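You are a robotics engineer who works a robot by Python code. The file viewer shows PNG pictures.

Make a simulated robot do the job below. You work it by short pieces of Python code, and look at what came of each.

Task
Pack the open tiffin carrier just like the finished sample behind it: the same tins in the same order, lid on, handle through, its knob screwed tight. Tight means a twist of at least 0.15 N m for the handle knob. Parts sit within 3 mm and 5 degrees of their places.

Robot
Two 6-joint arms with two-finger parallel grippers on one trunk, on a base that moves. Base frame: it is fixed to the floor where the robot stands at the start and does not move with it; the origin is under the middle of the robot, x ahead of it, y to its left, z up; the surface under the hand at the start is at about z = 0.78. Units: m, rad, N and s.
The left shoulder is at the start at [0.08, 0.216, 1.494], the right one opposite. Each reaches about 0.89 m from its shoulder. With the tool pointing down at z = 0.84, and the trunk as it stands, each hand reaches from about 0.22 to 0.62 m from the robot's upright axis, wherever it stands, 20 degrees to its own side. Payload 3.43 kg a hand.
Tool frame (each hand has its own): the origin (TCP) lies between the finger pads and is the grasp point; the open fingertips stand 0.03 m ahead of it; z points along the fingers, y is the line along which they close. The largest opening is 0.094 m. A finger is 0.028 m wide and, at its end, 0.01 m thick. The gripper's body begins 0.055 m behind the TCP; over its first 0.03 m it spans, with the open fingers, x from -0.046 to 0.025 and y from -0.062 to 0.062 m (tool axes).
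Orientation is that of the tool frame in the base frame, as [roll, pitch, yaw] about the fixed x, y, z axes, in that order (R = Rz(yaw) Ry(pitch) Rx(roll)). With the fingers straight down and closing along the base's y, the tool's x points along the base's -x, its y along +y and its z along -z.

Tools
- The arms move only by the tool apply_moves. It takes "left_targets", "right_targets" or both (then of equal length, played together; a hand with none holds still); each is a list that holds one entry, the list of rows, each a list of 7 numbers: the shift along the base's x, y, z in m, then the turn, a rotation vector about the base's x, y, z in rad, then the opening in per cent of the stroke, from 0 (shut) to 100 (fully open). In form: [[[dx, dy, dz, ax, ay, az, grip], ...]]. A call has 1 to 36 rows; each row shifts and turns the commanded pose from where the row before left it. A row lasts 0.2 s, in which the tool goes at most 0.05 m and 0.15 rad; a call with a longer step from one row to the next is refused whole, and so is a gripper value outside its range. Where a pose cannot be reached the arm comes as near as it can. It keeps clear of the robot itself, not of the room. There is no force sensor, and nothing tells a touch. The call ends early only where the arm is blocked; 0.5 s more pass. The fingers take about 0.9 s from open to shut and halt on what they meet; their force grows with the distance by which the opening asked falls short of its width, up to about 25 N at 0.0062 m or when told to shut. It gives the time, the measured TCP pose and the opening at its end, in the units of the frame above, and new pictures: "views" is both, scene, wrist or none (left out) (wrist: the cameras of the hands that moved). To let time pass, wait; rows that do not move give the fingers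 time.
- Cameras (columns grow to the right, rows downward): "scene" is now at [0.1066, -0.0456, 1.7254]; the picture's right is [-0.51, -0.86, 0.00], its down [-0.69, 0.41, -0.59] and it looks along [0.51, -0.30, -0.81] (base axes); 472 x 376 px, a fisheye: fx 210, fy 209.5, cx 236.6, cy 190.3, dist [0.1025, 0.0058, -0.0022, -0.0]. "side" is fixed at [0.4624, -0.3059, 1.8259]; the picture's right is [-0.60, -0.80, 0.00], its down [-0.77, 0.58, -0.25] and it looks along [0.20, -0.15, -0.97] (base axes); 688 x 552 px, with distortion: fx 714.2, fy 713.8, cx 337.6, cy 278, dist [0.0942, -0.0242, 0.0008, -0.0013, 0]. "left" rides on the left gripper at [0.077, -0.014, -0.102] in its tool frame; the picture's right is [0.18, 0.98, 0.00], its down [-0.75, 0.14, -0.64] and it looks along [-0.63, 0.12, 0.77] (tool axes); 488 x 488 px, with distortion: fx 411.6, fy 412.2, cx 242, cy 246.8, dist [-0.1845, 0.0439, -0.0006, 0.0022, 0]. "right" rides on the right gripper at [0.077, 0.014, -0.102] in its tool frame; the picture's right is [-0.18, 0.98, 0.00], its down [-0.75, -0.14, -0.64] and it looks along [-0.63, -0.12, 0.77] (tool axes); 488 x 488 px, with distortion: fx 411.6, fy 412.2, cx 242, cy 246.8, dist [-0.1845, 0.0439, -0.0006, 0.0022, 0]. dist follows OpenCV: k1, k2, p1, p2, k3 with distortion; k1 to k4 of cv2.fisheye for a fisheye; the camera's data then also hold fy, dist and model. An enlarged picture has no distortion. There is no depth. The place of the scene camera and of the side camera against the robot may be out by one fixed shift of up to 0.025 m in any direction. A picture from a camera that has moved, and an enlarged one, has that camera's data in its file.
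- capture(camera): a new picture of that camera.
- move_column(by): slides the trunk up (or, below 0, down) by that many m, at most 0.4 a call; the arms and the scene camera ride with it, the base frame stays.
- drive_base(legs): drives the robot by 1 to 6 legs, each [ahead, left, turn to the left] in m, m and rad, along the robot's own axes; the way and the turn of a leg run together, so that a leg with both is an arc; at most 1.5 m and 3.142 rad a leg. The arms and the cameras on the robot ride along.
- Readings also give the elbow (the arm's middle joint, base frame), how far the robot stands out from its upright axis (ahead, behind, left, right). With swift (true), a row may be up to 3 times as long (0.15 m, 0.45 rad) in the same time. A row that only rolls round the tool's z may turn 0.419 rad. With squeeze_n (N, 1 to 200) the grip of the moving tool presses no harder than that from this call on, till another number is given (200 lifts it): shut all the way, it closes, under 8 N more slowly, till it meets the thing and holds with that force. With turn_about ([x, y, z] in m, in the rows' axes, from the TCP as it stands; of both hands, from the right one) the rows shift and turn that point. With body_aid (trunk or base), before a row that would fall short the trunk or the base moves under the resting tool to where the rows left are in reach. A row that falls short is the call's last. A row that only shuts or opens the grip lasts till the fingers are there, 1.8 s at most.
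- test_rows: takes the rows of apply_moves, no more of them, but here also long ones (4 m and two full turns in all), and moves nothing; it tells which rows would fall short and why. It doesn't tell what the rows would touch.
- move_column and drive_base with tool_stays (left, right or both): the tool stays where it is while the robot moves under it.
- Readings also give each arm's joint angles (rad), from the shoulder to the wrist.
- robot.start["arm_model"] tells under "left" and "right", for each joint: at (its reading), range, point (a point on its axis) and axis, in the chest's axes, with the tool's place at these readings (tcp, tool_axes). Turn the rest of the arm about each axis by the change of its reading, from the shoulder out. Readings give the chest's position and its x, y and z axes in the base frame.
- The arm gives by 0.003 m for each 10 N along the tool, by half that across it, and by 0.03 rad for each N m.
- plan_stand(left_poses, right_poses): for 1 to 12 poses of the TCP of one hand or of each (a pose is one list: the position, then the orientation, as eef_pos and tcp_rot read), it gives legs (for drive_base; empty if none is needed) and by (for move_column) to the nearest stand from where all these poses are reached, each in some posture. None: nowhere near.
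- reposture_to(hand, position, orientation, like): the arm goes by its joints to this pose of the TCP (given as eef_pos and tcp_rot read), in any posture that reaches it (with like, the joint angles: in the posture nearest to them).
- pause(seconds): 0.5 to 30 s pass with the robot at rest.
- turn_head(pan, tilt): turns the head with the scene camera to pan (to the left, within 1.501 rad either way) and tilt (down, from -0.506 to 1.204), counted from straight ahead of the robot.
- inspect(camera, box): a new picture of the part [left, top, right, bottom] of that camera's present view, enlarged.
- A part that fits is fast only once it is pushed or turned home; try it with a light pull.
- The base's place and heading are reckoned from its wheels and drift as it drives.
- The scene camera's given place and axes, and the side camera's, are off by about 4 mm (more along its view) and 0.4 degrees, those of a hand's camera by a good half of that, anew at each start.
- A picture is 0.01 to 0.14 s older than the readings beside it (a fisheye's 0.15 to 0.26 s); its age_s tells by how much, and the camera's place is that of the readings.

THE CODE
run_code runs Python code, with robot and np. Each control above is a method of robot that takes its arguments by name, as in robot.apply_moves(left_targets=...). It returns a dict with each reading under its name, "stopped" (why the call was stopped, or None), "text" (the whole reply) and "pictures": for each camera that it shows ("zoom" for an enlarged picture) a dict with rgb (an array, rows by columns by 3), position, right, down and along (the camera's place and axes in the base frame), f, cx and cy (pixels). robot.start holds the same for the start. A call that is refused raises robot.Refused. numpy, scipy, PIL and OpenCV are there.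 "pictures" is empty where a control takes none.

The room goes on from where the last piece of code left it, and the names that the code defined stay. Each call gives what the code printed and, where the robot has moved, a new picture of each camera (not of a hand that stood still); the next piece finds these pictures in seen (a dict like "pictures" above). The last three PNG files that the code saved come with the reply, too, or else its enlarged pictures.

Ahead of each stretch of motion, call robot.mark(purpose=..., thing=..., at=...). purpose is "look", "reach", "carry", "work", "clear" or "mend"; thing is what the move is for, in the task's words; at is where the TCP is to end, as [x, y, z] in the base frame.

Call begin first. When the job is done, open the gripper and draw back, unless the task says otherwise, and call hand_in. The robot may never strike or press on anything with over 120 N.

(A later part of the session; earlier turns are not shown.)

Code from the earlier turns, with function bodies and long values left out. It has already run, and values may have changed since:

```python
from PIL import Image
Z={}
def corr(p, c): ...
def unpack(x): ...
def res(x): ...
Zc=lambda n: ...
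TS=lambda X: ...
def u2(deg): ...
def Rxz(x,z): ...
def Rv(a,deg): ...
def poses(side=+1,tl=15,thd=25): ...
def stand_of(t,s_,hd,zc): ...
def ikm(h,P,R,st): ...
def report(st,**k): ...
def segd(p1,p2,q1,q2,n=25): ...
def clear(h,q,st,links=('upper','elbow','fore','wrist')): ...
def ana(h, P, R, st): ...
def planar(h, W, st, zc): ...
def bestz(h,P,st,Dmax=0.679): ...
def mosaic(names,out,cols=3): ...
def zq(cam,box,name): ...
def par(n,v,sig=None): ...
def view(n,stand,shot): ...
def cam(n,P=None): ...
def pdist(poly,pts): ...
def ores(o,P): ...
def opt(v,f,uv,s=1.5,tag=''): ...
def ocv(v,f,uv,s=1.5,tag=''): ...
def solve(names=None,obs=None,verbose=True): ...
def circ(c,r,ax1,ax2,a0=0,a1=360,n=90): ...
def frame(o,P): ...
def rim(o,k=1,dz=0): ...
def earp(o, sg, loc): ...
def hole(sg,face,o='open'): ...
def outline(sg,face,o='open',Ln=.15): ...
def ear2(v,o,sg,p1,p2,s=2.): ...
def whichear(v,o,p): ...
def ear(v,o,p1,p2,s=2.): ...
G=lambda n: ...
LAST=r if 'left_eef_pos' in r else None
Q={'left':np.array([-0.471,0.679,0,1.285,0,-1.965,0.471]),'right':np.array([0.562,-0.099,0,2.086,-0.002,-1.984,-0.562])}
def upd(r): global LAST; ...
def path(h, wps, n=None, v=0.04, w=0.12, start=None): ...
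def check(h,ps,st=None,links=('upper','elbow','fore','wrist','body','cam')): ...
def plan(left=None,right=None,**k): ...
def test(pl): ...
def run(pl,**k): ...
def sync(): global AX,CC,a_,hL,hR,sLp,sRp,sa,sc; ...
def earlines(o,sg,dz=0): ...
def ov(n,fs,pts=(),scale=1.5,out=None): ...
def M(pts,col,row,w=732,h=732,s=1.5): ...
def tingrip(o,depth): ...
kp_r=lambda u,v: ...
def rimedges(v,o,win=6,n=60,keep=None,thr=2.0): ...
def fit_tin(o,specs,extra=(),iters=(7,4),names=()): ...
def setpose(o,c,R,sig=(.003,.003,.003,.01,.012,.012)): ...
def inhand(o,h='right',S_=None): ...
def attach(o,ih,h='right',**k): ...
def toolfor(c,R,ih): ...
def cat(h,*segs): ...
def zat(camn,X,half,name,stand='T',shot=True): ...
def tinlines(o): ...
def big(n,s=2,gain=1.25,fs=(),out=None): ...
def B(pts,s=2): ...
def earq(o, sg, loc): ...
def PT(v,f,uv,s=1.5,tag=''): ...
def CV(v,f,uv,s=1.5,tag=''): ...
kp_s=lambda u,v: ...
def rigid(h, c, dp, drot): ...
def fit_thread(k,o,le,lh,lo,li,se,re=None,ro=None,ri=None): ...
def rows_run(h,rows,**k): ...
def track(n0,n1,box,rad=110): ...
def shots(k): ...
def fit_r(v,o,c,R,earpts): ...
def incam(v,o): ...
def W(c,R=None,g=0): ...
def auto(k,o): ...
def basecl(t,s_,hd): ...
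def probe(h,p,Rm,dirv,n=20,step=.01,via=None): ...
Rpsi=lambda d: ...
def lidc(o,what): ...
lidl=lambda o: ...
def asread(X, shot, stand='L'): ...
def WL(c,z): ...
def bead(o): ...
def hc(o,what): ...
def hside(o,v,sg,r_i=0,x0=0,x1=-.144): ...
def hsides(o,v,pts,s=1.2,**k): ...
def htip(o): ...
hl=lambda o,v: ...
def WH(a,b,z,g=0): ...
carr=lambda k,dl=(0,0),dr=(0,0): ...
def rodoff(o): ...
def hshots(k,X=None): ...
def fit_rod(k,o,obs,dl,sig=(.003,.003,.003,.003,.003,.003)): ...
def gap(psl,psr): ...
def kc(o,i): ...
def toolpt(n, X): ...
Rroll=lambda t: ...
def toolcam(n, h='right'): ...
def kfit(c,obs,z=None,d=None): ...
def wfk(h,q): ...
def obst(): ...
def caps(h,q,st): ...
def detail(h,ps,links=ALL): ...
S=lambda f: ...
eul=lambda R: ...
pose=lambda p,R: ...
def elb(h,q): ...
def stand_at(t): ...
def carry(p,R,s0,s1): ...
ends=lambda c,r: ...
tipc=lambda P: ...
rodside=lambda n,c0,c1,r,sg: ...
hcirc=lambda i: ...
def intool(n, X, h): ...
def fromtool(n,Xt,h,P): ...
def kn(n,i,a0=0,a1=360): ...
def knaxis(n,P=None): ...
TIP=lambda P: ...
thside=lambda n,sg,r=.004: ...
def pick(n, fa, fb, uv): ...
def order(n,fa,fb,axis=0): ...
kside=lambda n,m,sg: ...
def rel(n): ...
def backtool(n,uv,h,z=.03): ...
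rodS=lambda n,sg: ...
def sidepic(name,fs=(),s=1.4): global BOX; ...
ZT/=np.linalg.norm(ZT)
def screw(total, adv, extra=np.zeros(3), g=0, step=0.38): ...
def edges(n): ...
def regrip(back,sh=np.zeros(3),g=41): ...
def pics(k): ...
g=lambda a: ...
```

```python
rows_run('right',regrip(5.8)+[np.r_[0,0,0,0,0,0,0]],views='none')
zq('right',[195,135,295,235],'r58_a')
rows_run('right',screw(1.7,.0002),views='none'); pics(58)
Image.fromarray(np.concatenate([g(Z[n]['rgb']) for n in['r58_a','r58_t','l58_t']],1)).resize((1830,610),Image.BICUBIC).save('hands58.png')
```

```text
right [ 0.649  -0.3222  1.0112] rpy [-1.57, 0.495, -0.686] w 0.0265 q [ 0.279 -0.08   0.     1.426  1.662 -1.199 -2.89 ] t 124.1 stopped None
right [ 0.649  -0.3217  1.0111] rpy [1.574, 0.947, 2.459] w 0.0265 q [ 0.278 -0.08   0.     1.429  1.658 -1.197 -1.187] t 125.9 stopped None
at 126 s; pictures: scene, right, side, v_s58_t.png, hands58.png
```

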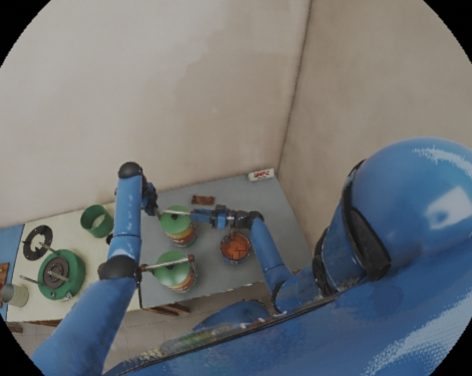

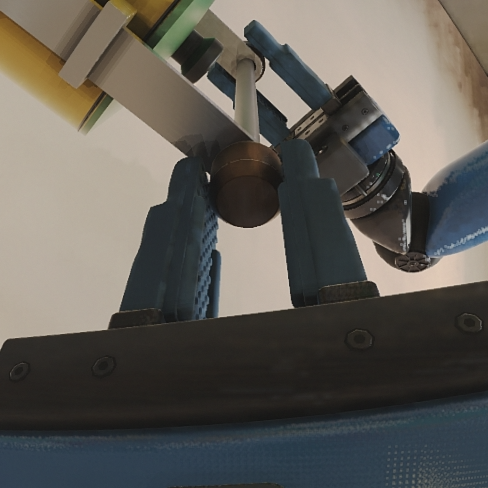

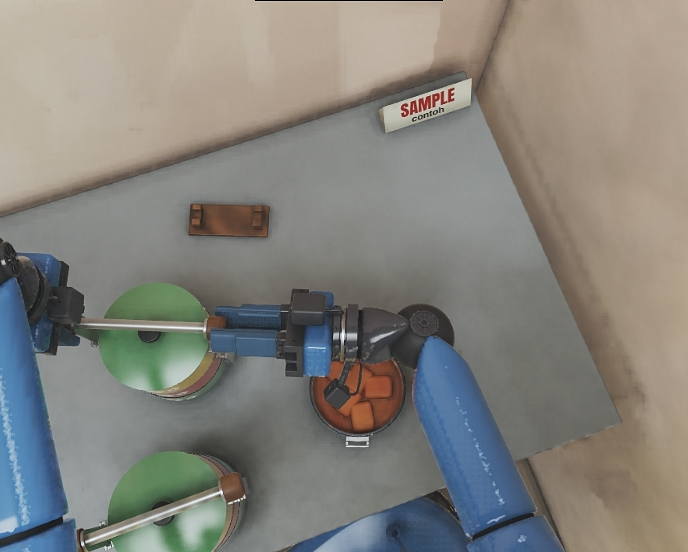

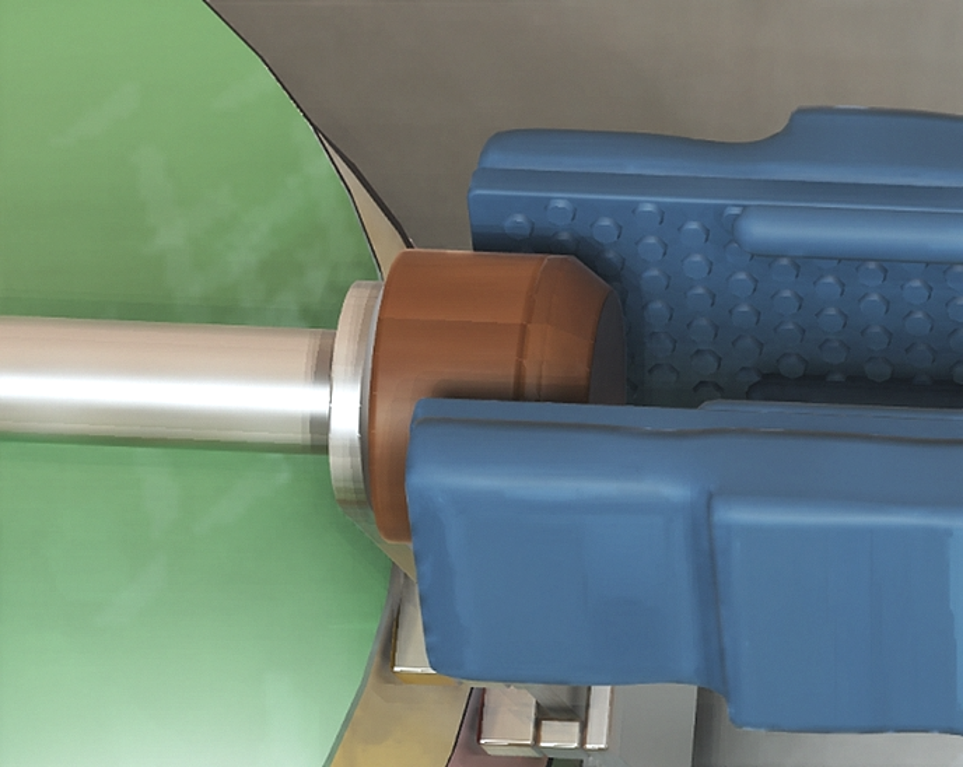

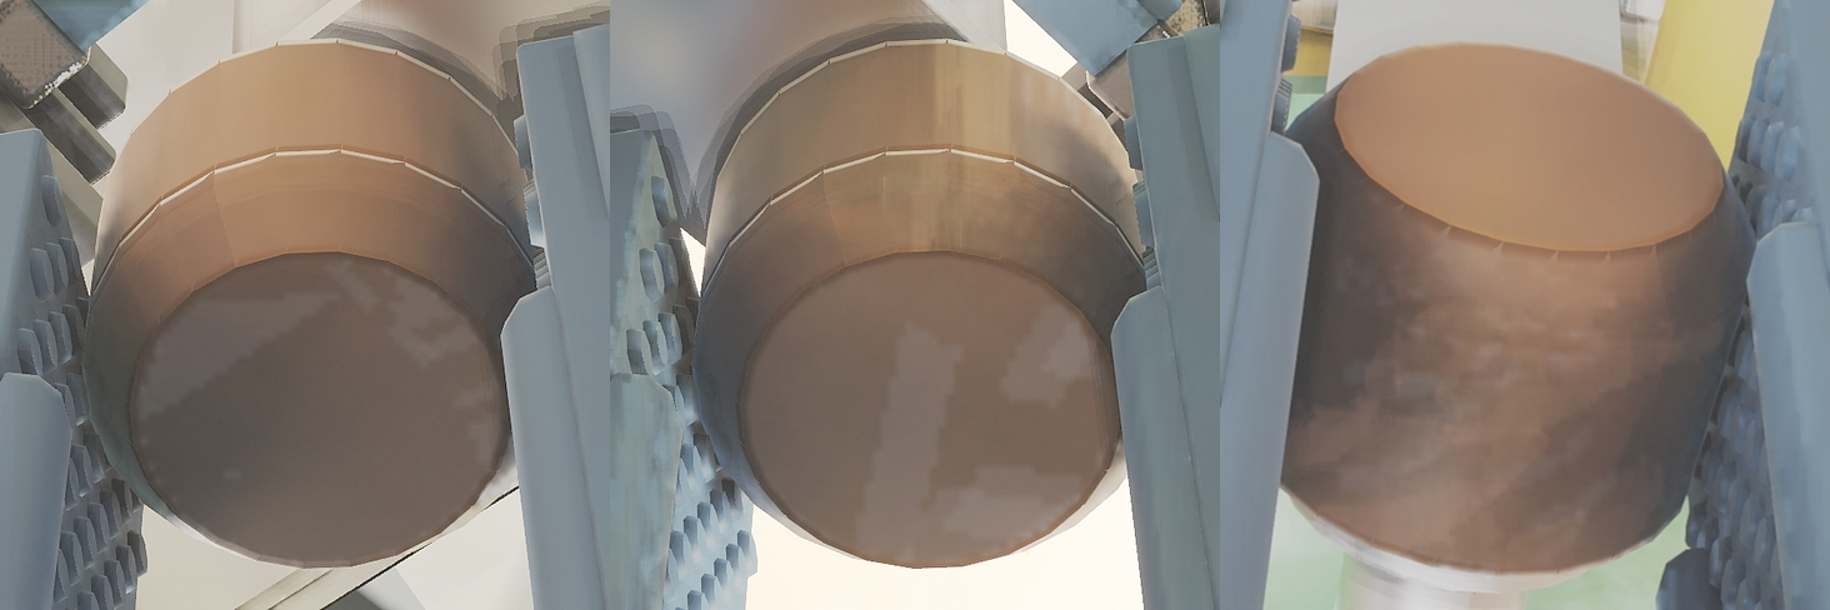

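```python
rows_run('right',screw(1.6,.0003),views='none'); pics(59)
Image.fromarray(np.concatenate([g(Z[n]['rgb']) for n in['r58_t','r59_t','l59_t']],1)).resize((1830,610),Image.BICUBIC).save('hands59.png')
```

```text
right [ 0.6494 -0.3214  1.0111] rpy [1.563, -0.652, 2.466] w 0.0265 q [ 0.278 -0.075  0.     1.419  1.665 -1.206  0.408] t 127.6 stopped None
at 128 s; pictures: scene, right, side, v_s59_t.png, hands59.png
```

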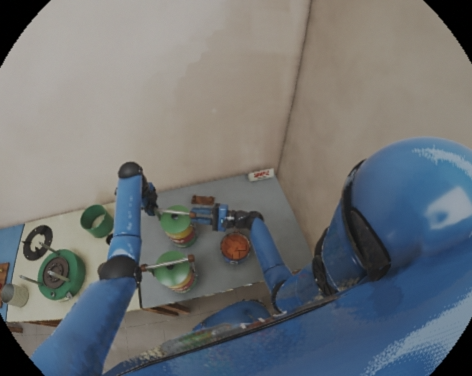

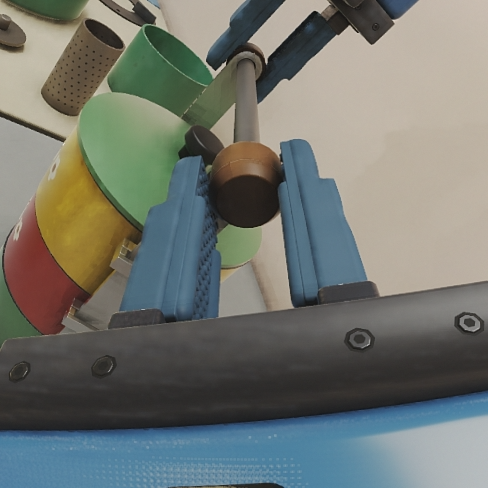

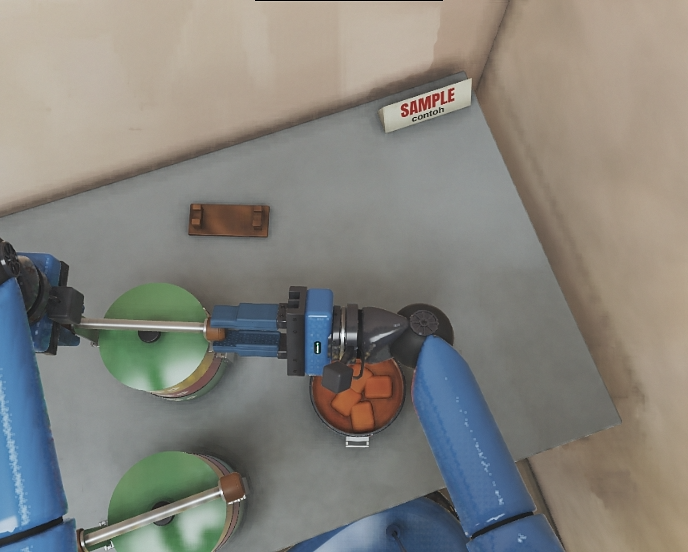

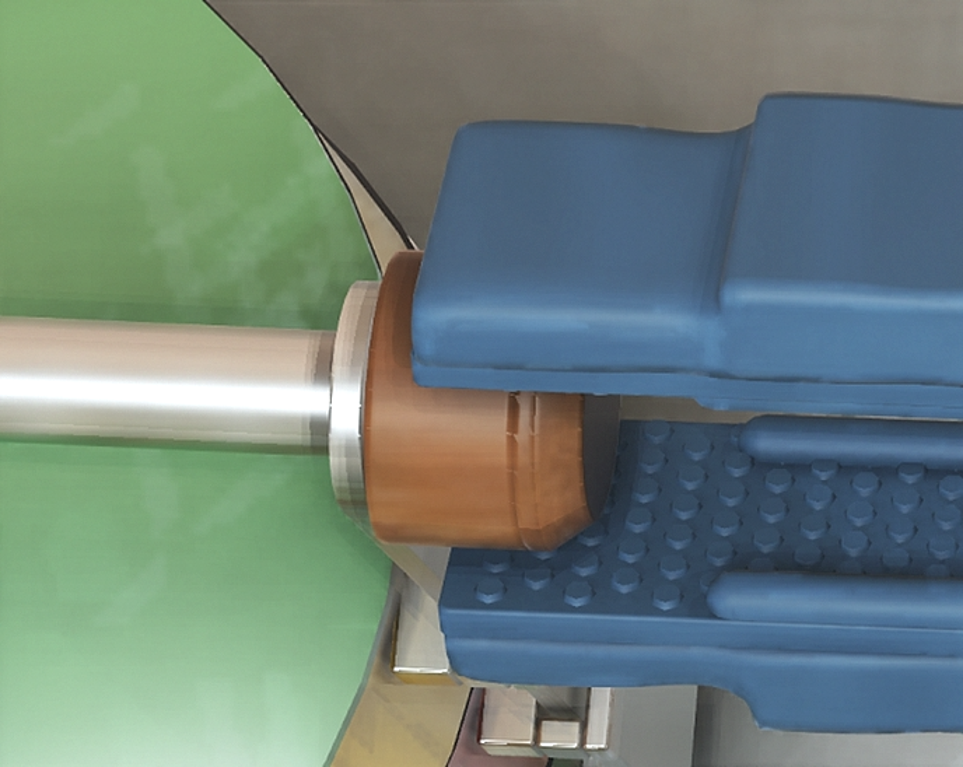

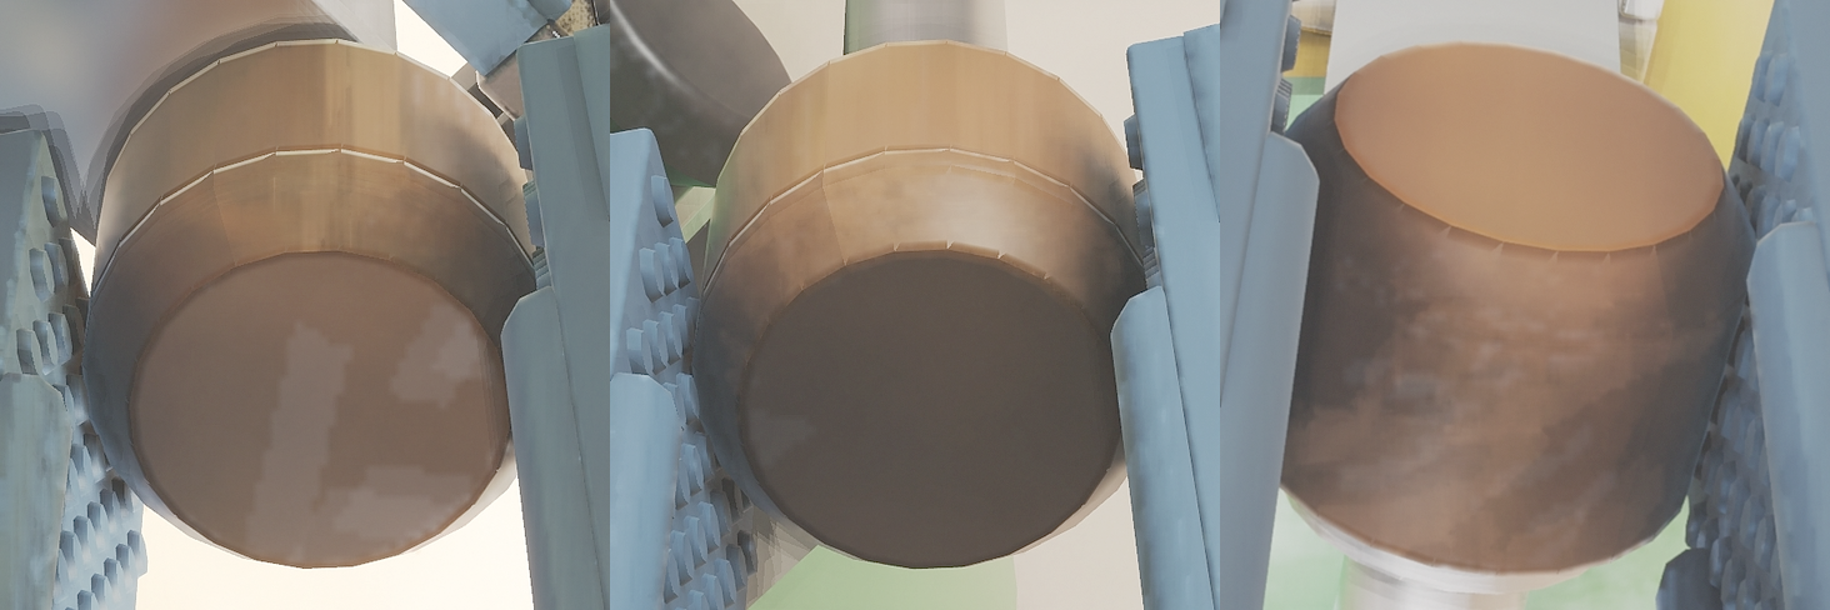

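```python
rows_run('right',[np.r_[0,0,0,ZT*.31,0]]*4,views='none'); pics(60)
Image.fromarray(np.concatenate([g(Z[n]['rgb']) for n in['r59_t','r60_t','l60_t']],1)).resize((1830,610),Image.BICUBIC).save('hands60.png')
print(LAST['left_tcp_rot'],Q['left'])
```

```text
right [ 0.6495 -0.3213  1.0111] rpy [-1.547, -1.248, -0.71] w 0.0265 q [ 0.276 -0.079  0.     1.421  1.67  -1.196  1.646] t 128.7 stopped None
[-3.139, 0.0, 0.89] [-0.351  0.693  0.     1.007  0.    -1.702 -1.876]
at 129 s; pictures: scene, right, side, v_s60_t.png, hands60.png
```

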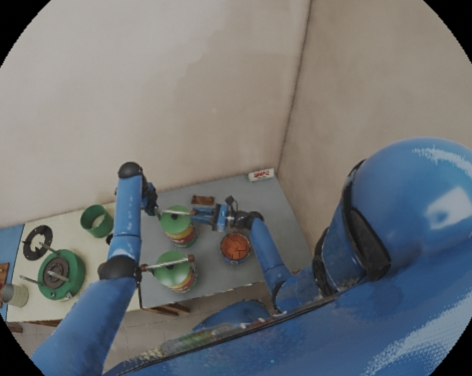

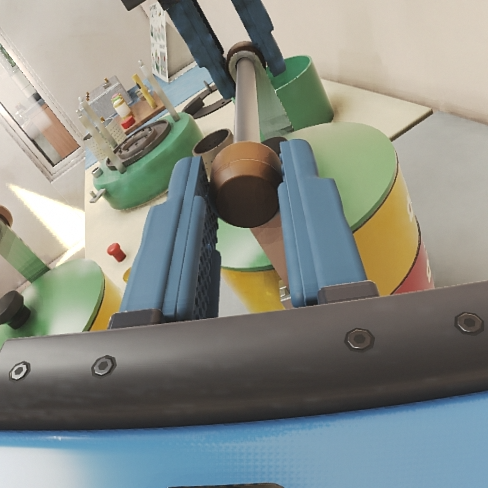

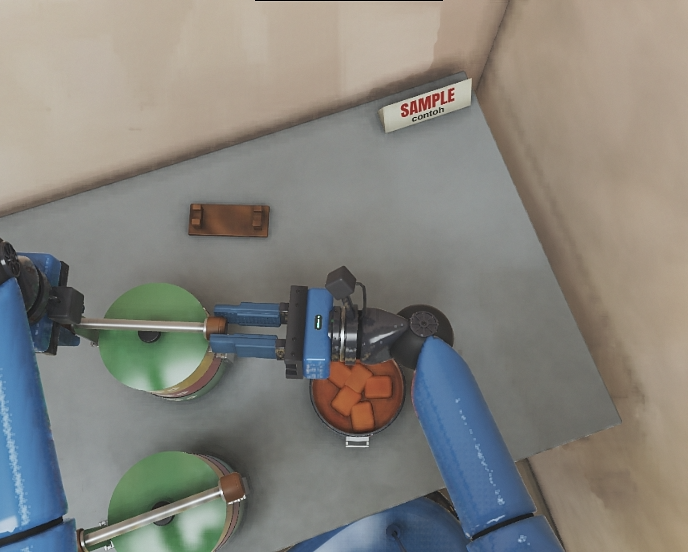

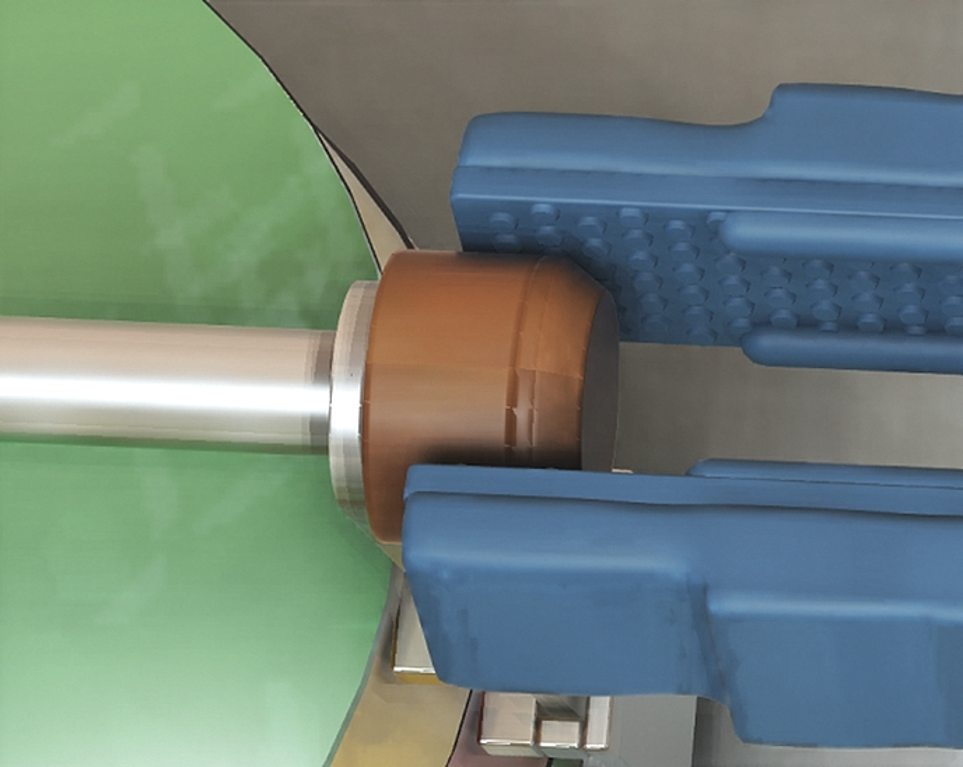

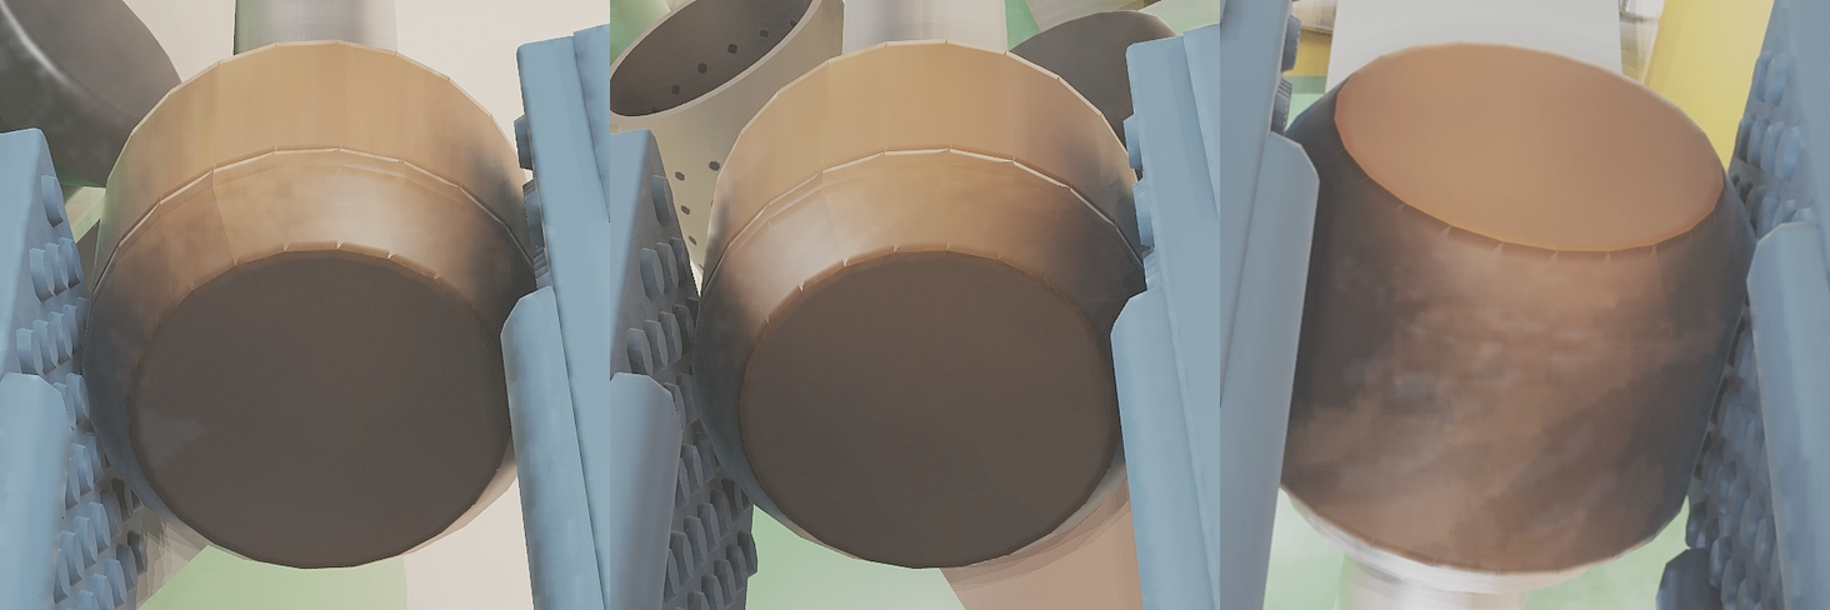

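```python
rows_run('right',[np.r_[0,0,0,ZT*.32,0]]*4,views='none'); pics(61)
Image.fromarray(np.concatenate([g(Z[n]['rgb']) for n in['r60_t','r61_t','l61_t']],1)).resize((1830,610),Image.BICUBIC).save('hands61.png')
print(LAST['left_tcp_rot'],Q['left'])
```

```text
right [ 0.6493 -0.3212  1.0112] rpy [-1.569, 0.04, -0.684] w 0.0265 q [ 0.276 -0.08   0.     1.426  1.663 -1.197  2.937] t 129.9 stopped None
[-3.138, 0.001, 0.885] [-0.351  0.693  0.     1.009  0.    -1.703 -1.878]
at 130 s; pictures: scene, right, side, v_s61_t.png, hands61.png
```

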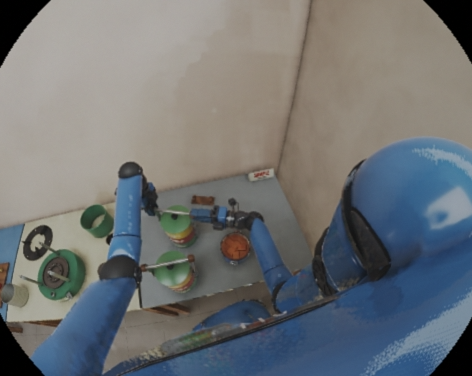

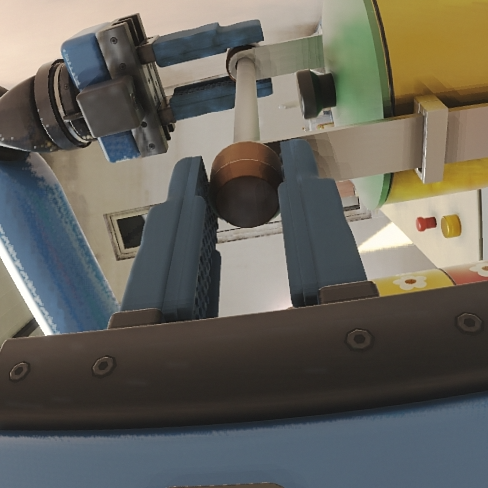

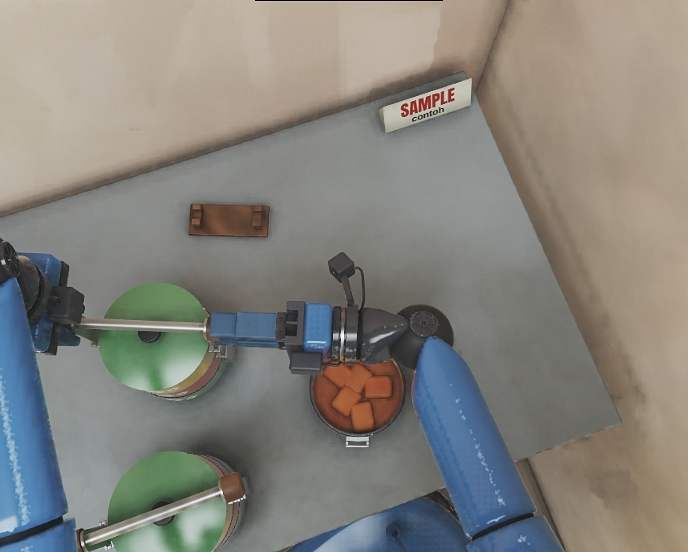

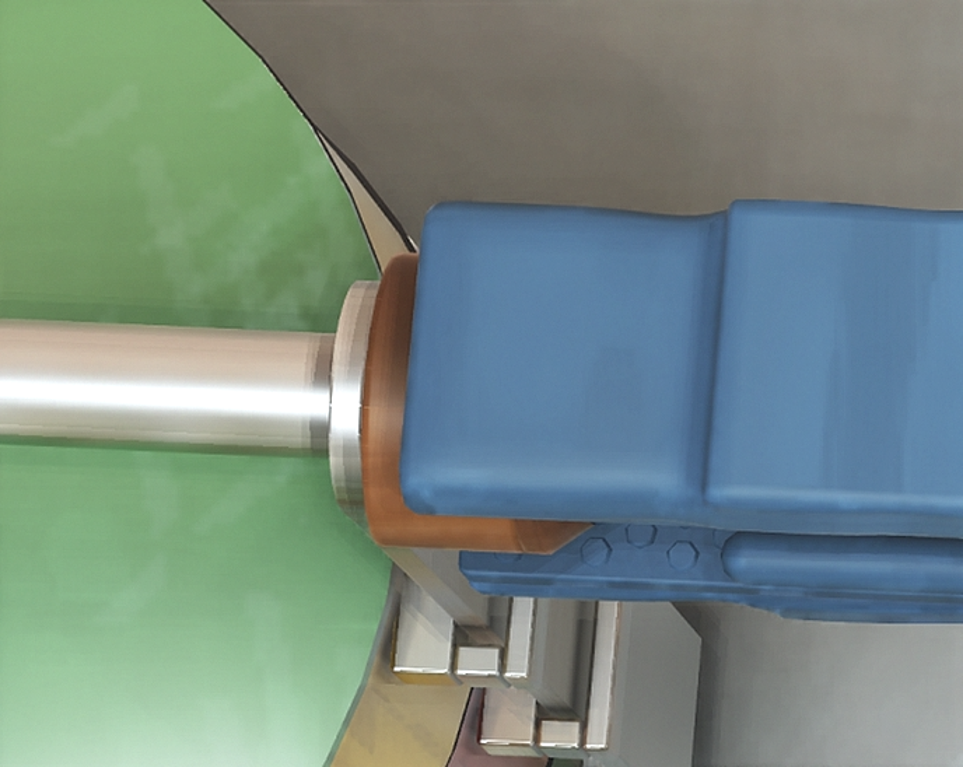

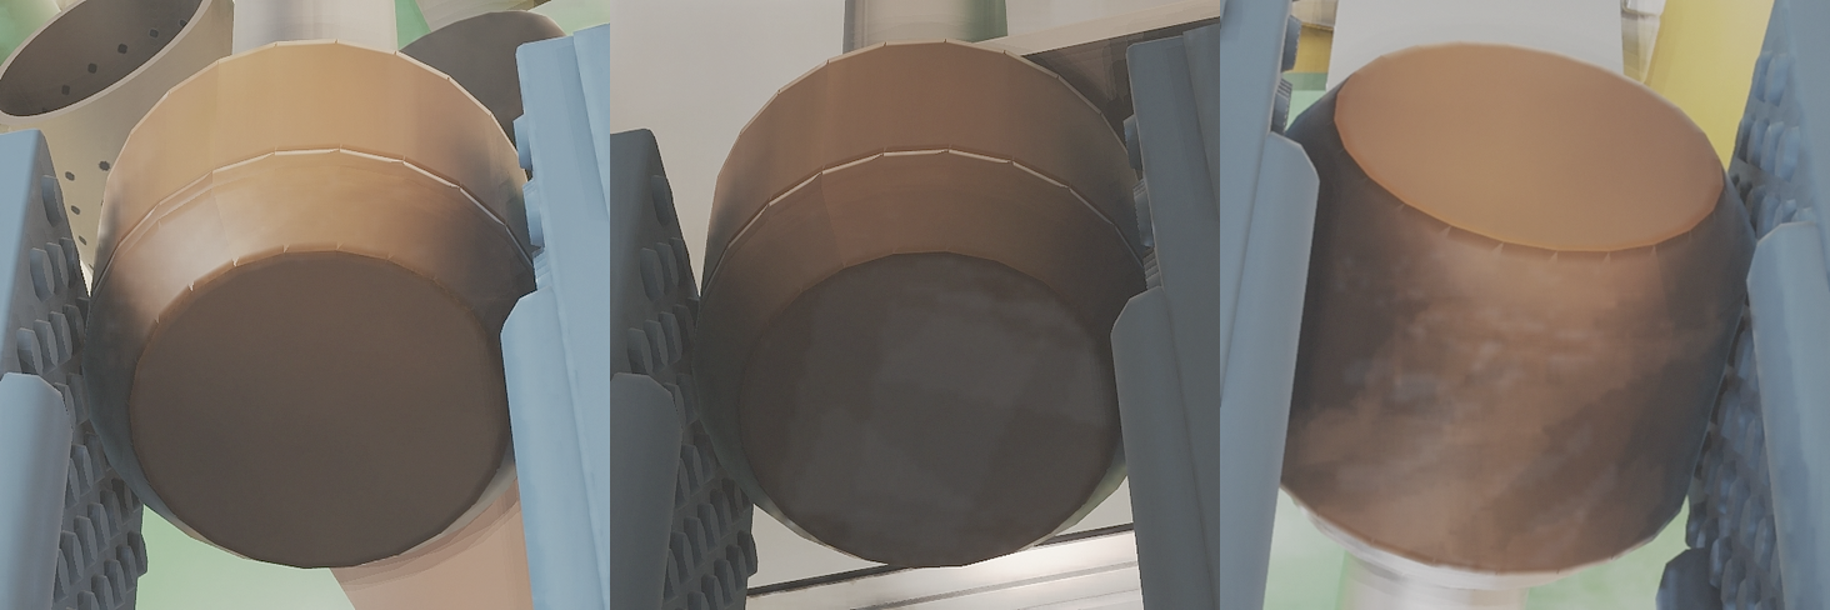

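```python
rows_run('right',regrip(4.14)+[np.r_[0,0,0,0,0,0,0]],views='none')
zq('right',[195,135,295,235],'r62_a')
rows_run('right',[np.r_[0,0,0,ZT*.25,0]]*4,views='none'); pics(62)
Image.fromarray(np.concatenate([g(Z[n]['rgb']) for n in['r62_a','r62_t','l62_t']],1)).resize((1830,610),Image.BICUBIC).save('hands62.png')
print(LAST['left_tcp_rot'],Q['left'])
```

```text
right [ 0.6496 -0.3212  1.011 ] rpy [1.568, 0.972, 2.457] w 0.0268 q [ 0.276 -0.077  0.     1.422  1.662 -1.203 -1.211] t 133.4 stopped None
right [ 0.6503 -0.3204  1.0112] rpy [1.567, -0.033, 2.462] w 0.0268 q [ 0.276 -0.075  0.     1.419  1.663 -1.203 -0.211] t 134.6 stopped None
[-3.139, 0.0, 0.89] [-0.351  0.693  0.     1.007  0.    -1.702 -1.876]
at 135 s; pictures: scene, right, side, v_s62_t.png, hands62.png
```

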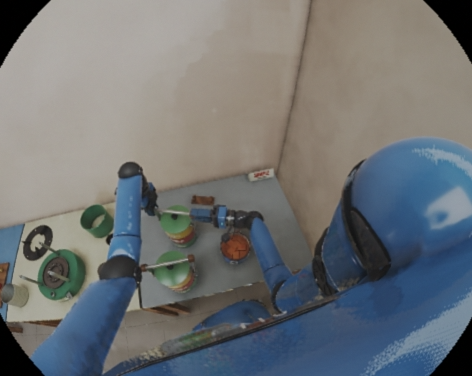

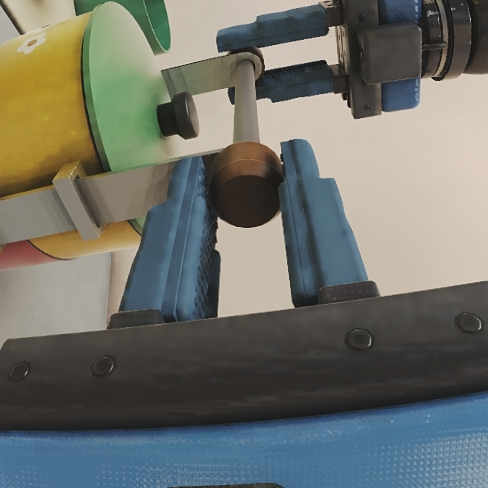

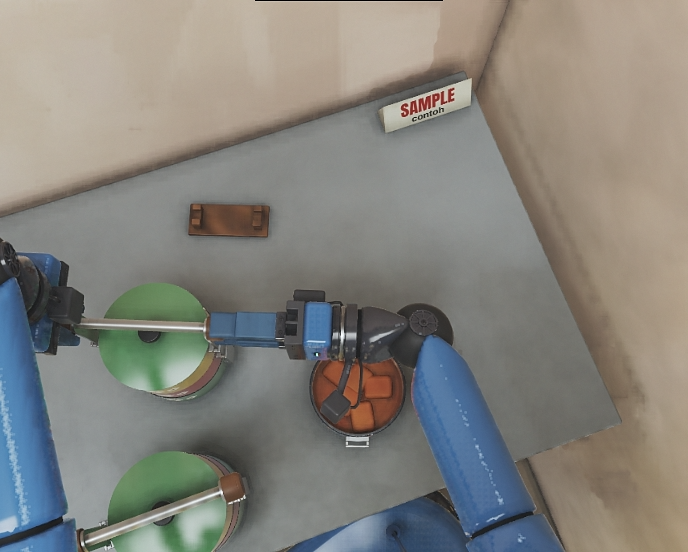

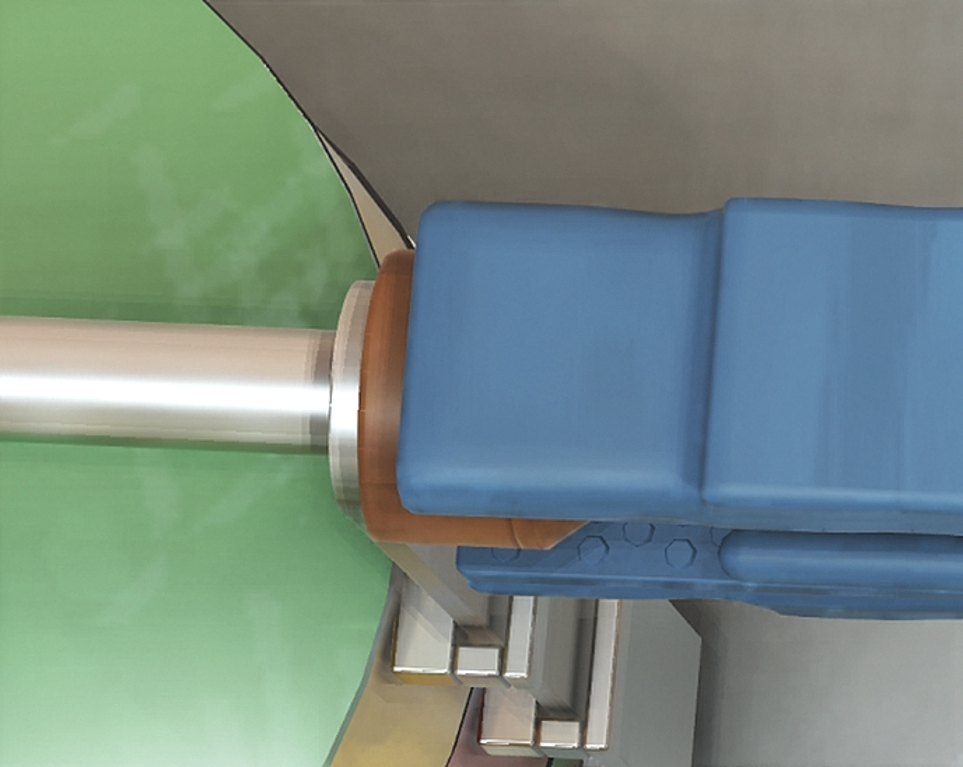

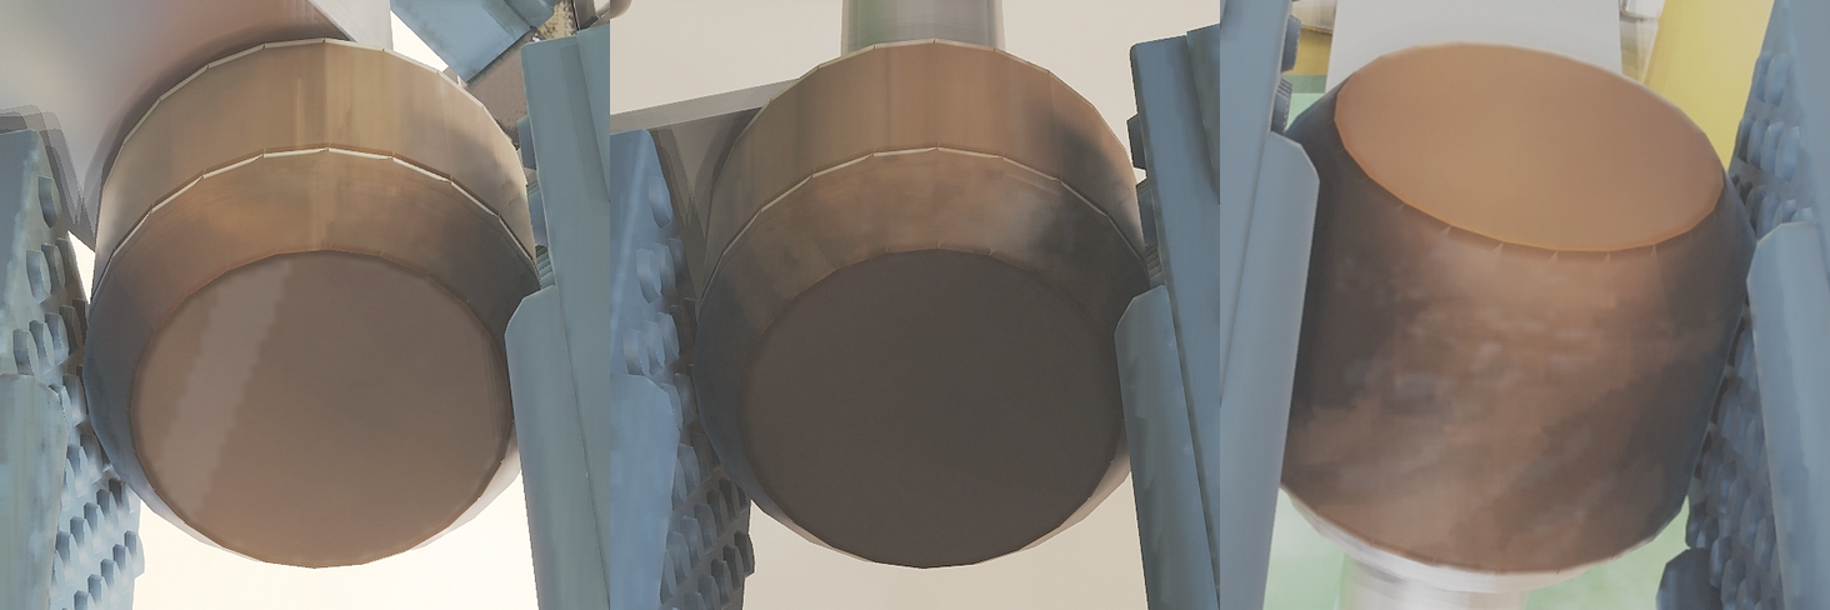

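```python
rows_run('right',[np.r_[0,0,0,ZT*.25,0]]*4,views='none'); pics(63)
Image.fromarray(np.concatenate([g(Z[n]['rgb']) for n in['r62_t','r63_t','l63_t']],1)).resize((1830,610),Image.BICUBIC).save('hands63.png')
print(LAST['left_tcp_rot'],Q['left'])
```

```text
right [ 0.6503 -0.3202  1.0113] rpy [1.562, -1.035, 2.466] w 0.0268 q [ 0.274 -0.079  0.     1.422  1.667 -1.196  0.789] t 135.8 stopped None
[-3.139, 0.0, 0.89] [-0.351  0.693  0.     1.007  0.    -1.702 -1.876]
at 136 s; pictures: scene, right, side, v_s63_t.png, hands63.png
```

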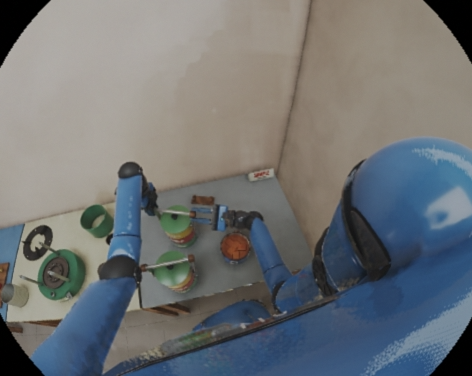

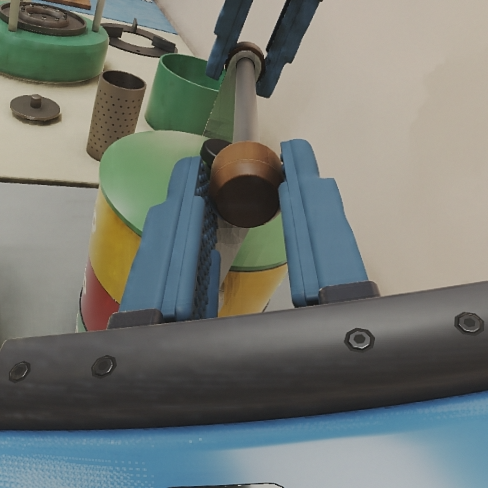

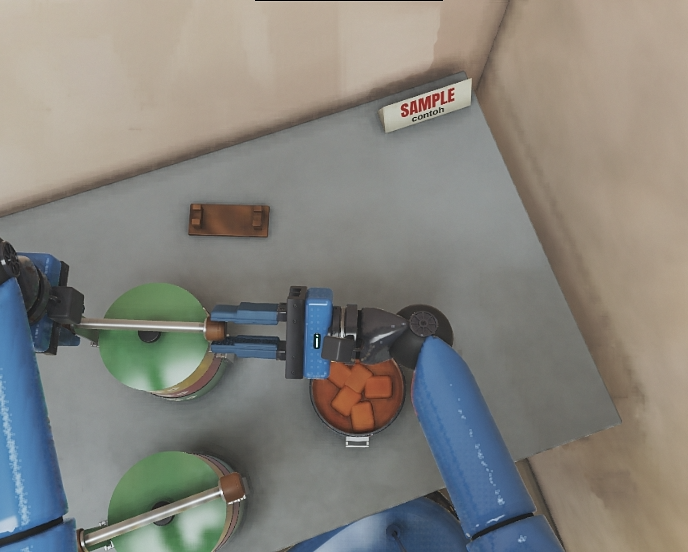

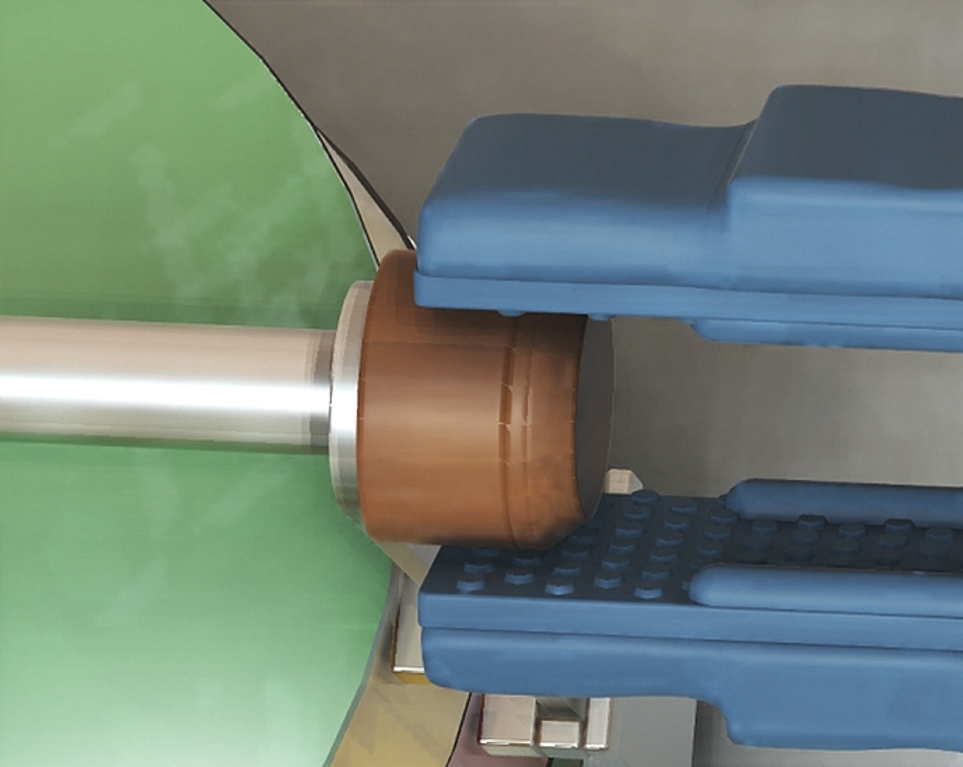

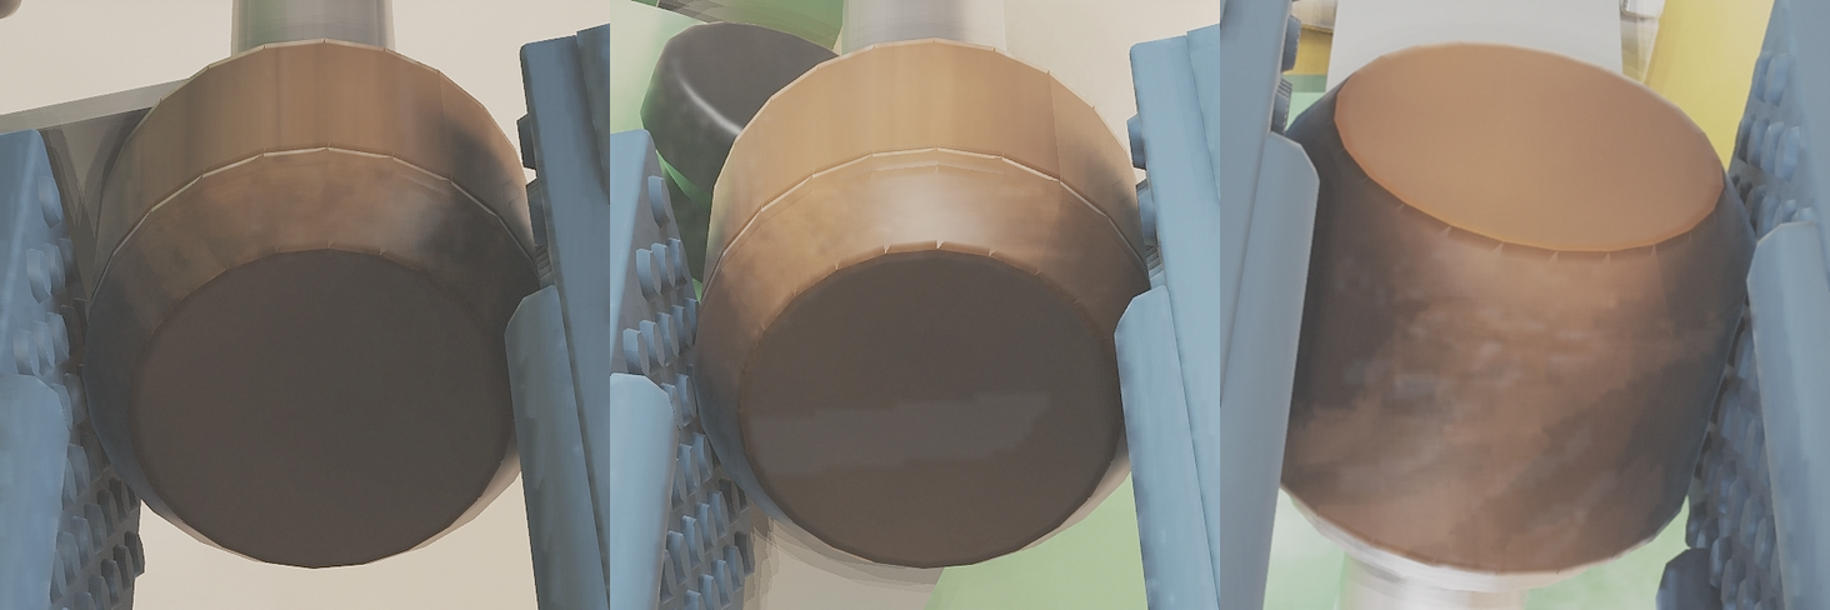

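```python
rows_run('right',[np.r_[0,0,0,ZT*.25,0]]*4,views='none'); pics(64)
Image.fromarray(np.concatenate([g(Z[n]['rgb']) for n in['r63_t','r64_t','l64_t']],1)).resize((1830,610),Image.BICUBIC).save('hands64.png')
print(LAST['left_tcp_rot'],Q['left'])
```

```text
right [ 0.6504 -0.3204  1.0113] rpy [-1.558, -1.108, -0.694] w 0.0268 q [ 0.276 -0.077  0.     1.421  1.667 -1.199  1.787] t 137.0 stopped None
[-3.139, 0.0, 0.89] [-0.351  0.693  0.     1.007  0.    -1.702 -1.876]
at 137 s; pictures: scene, right, side, v_s64_t.png, hands64.png
```

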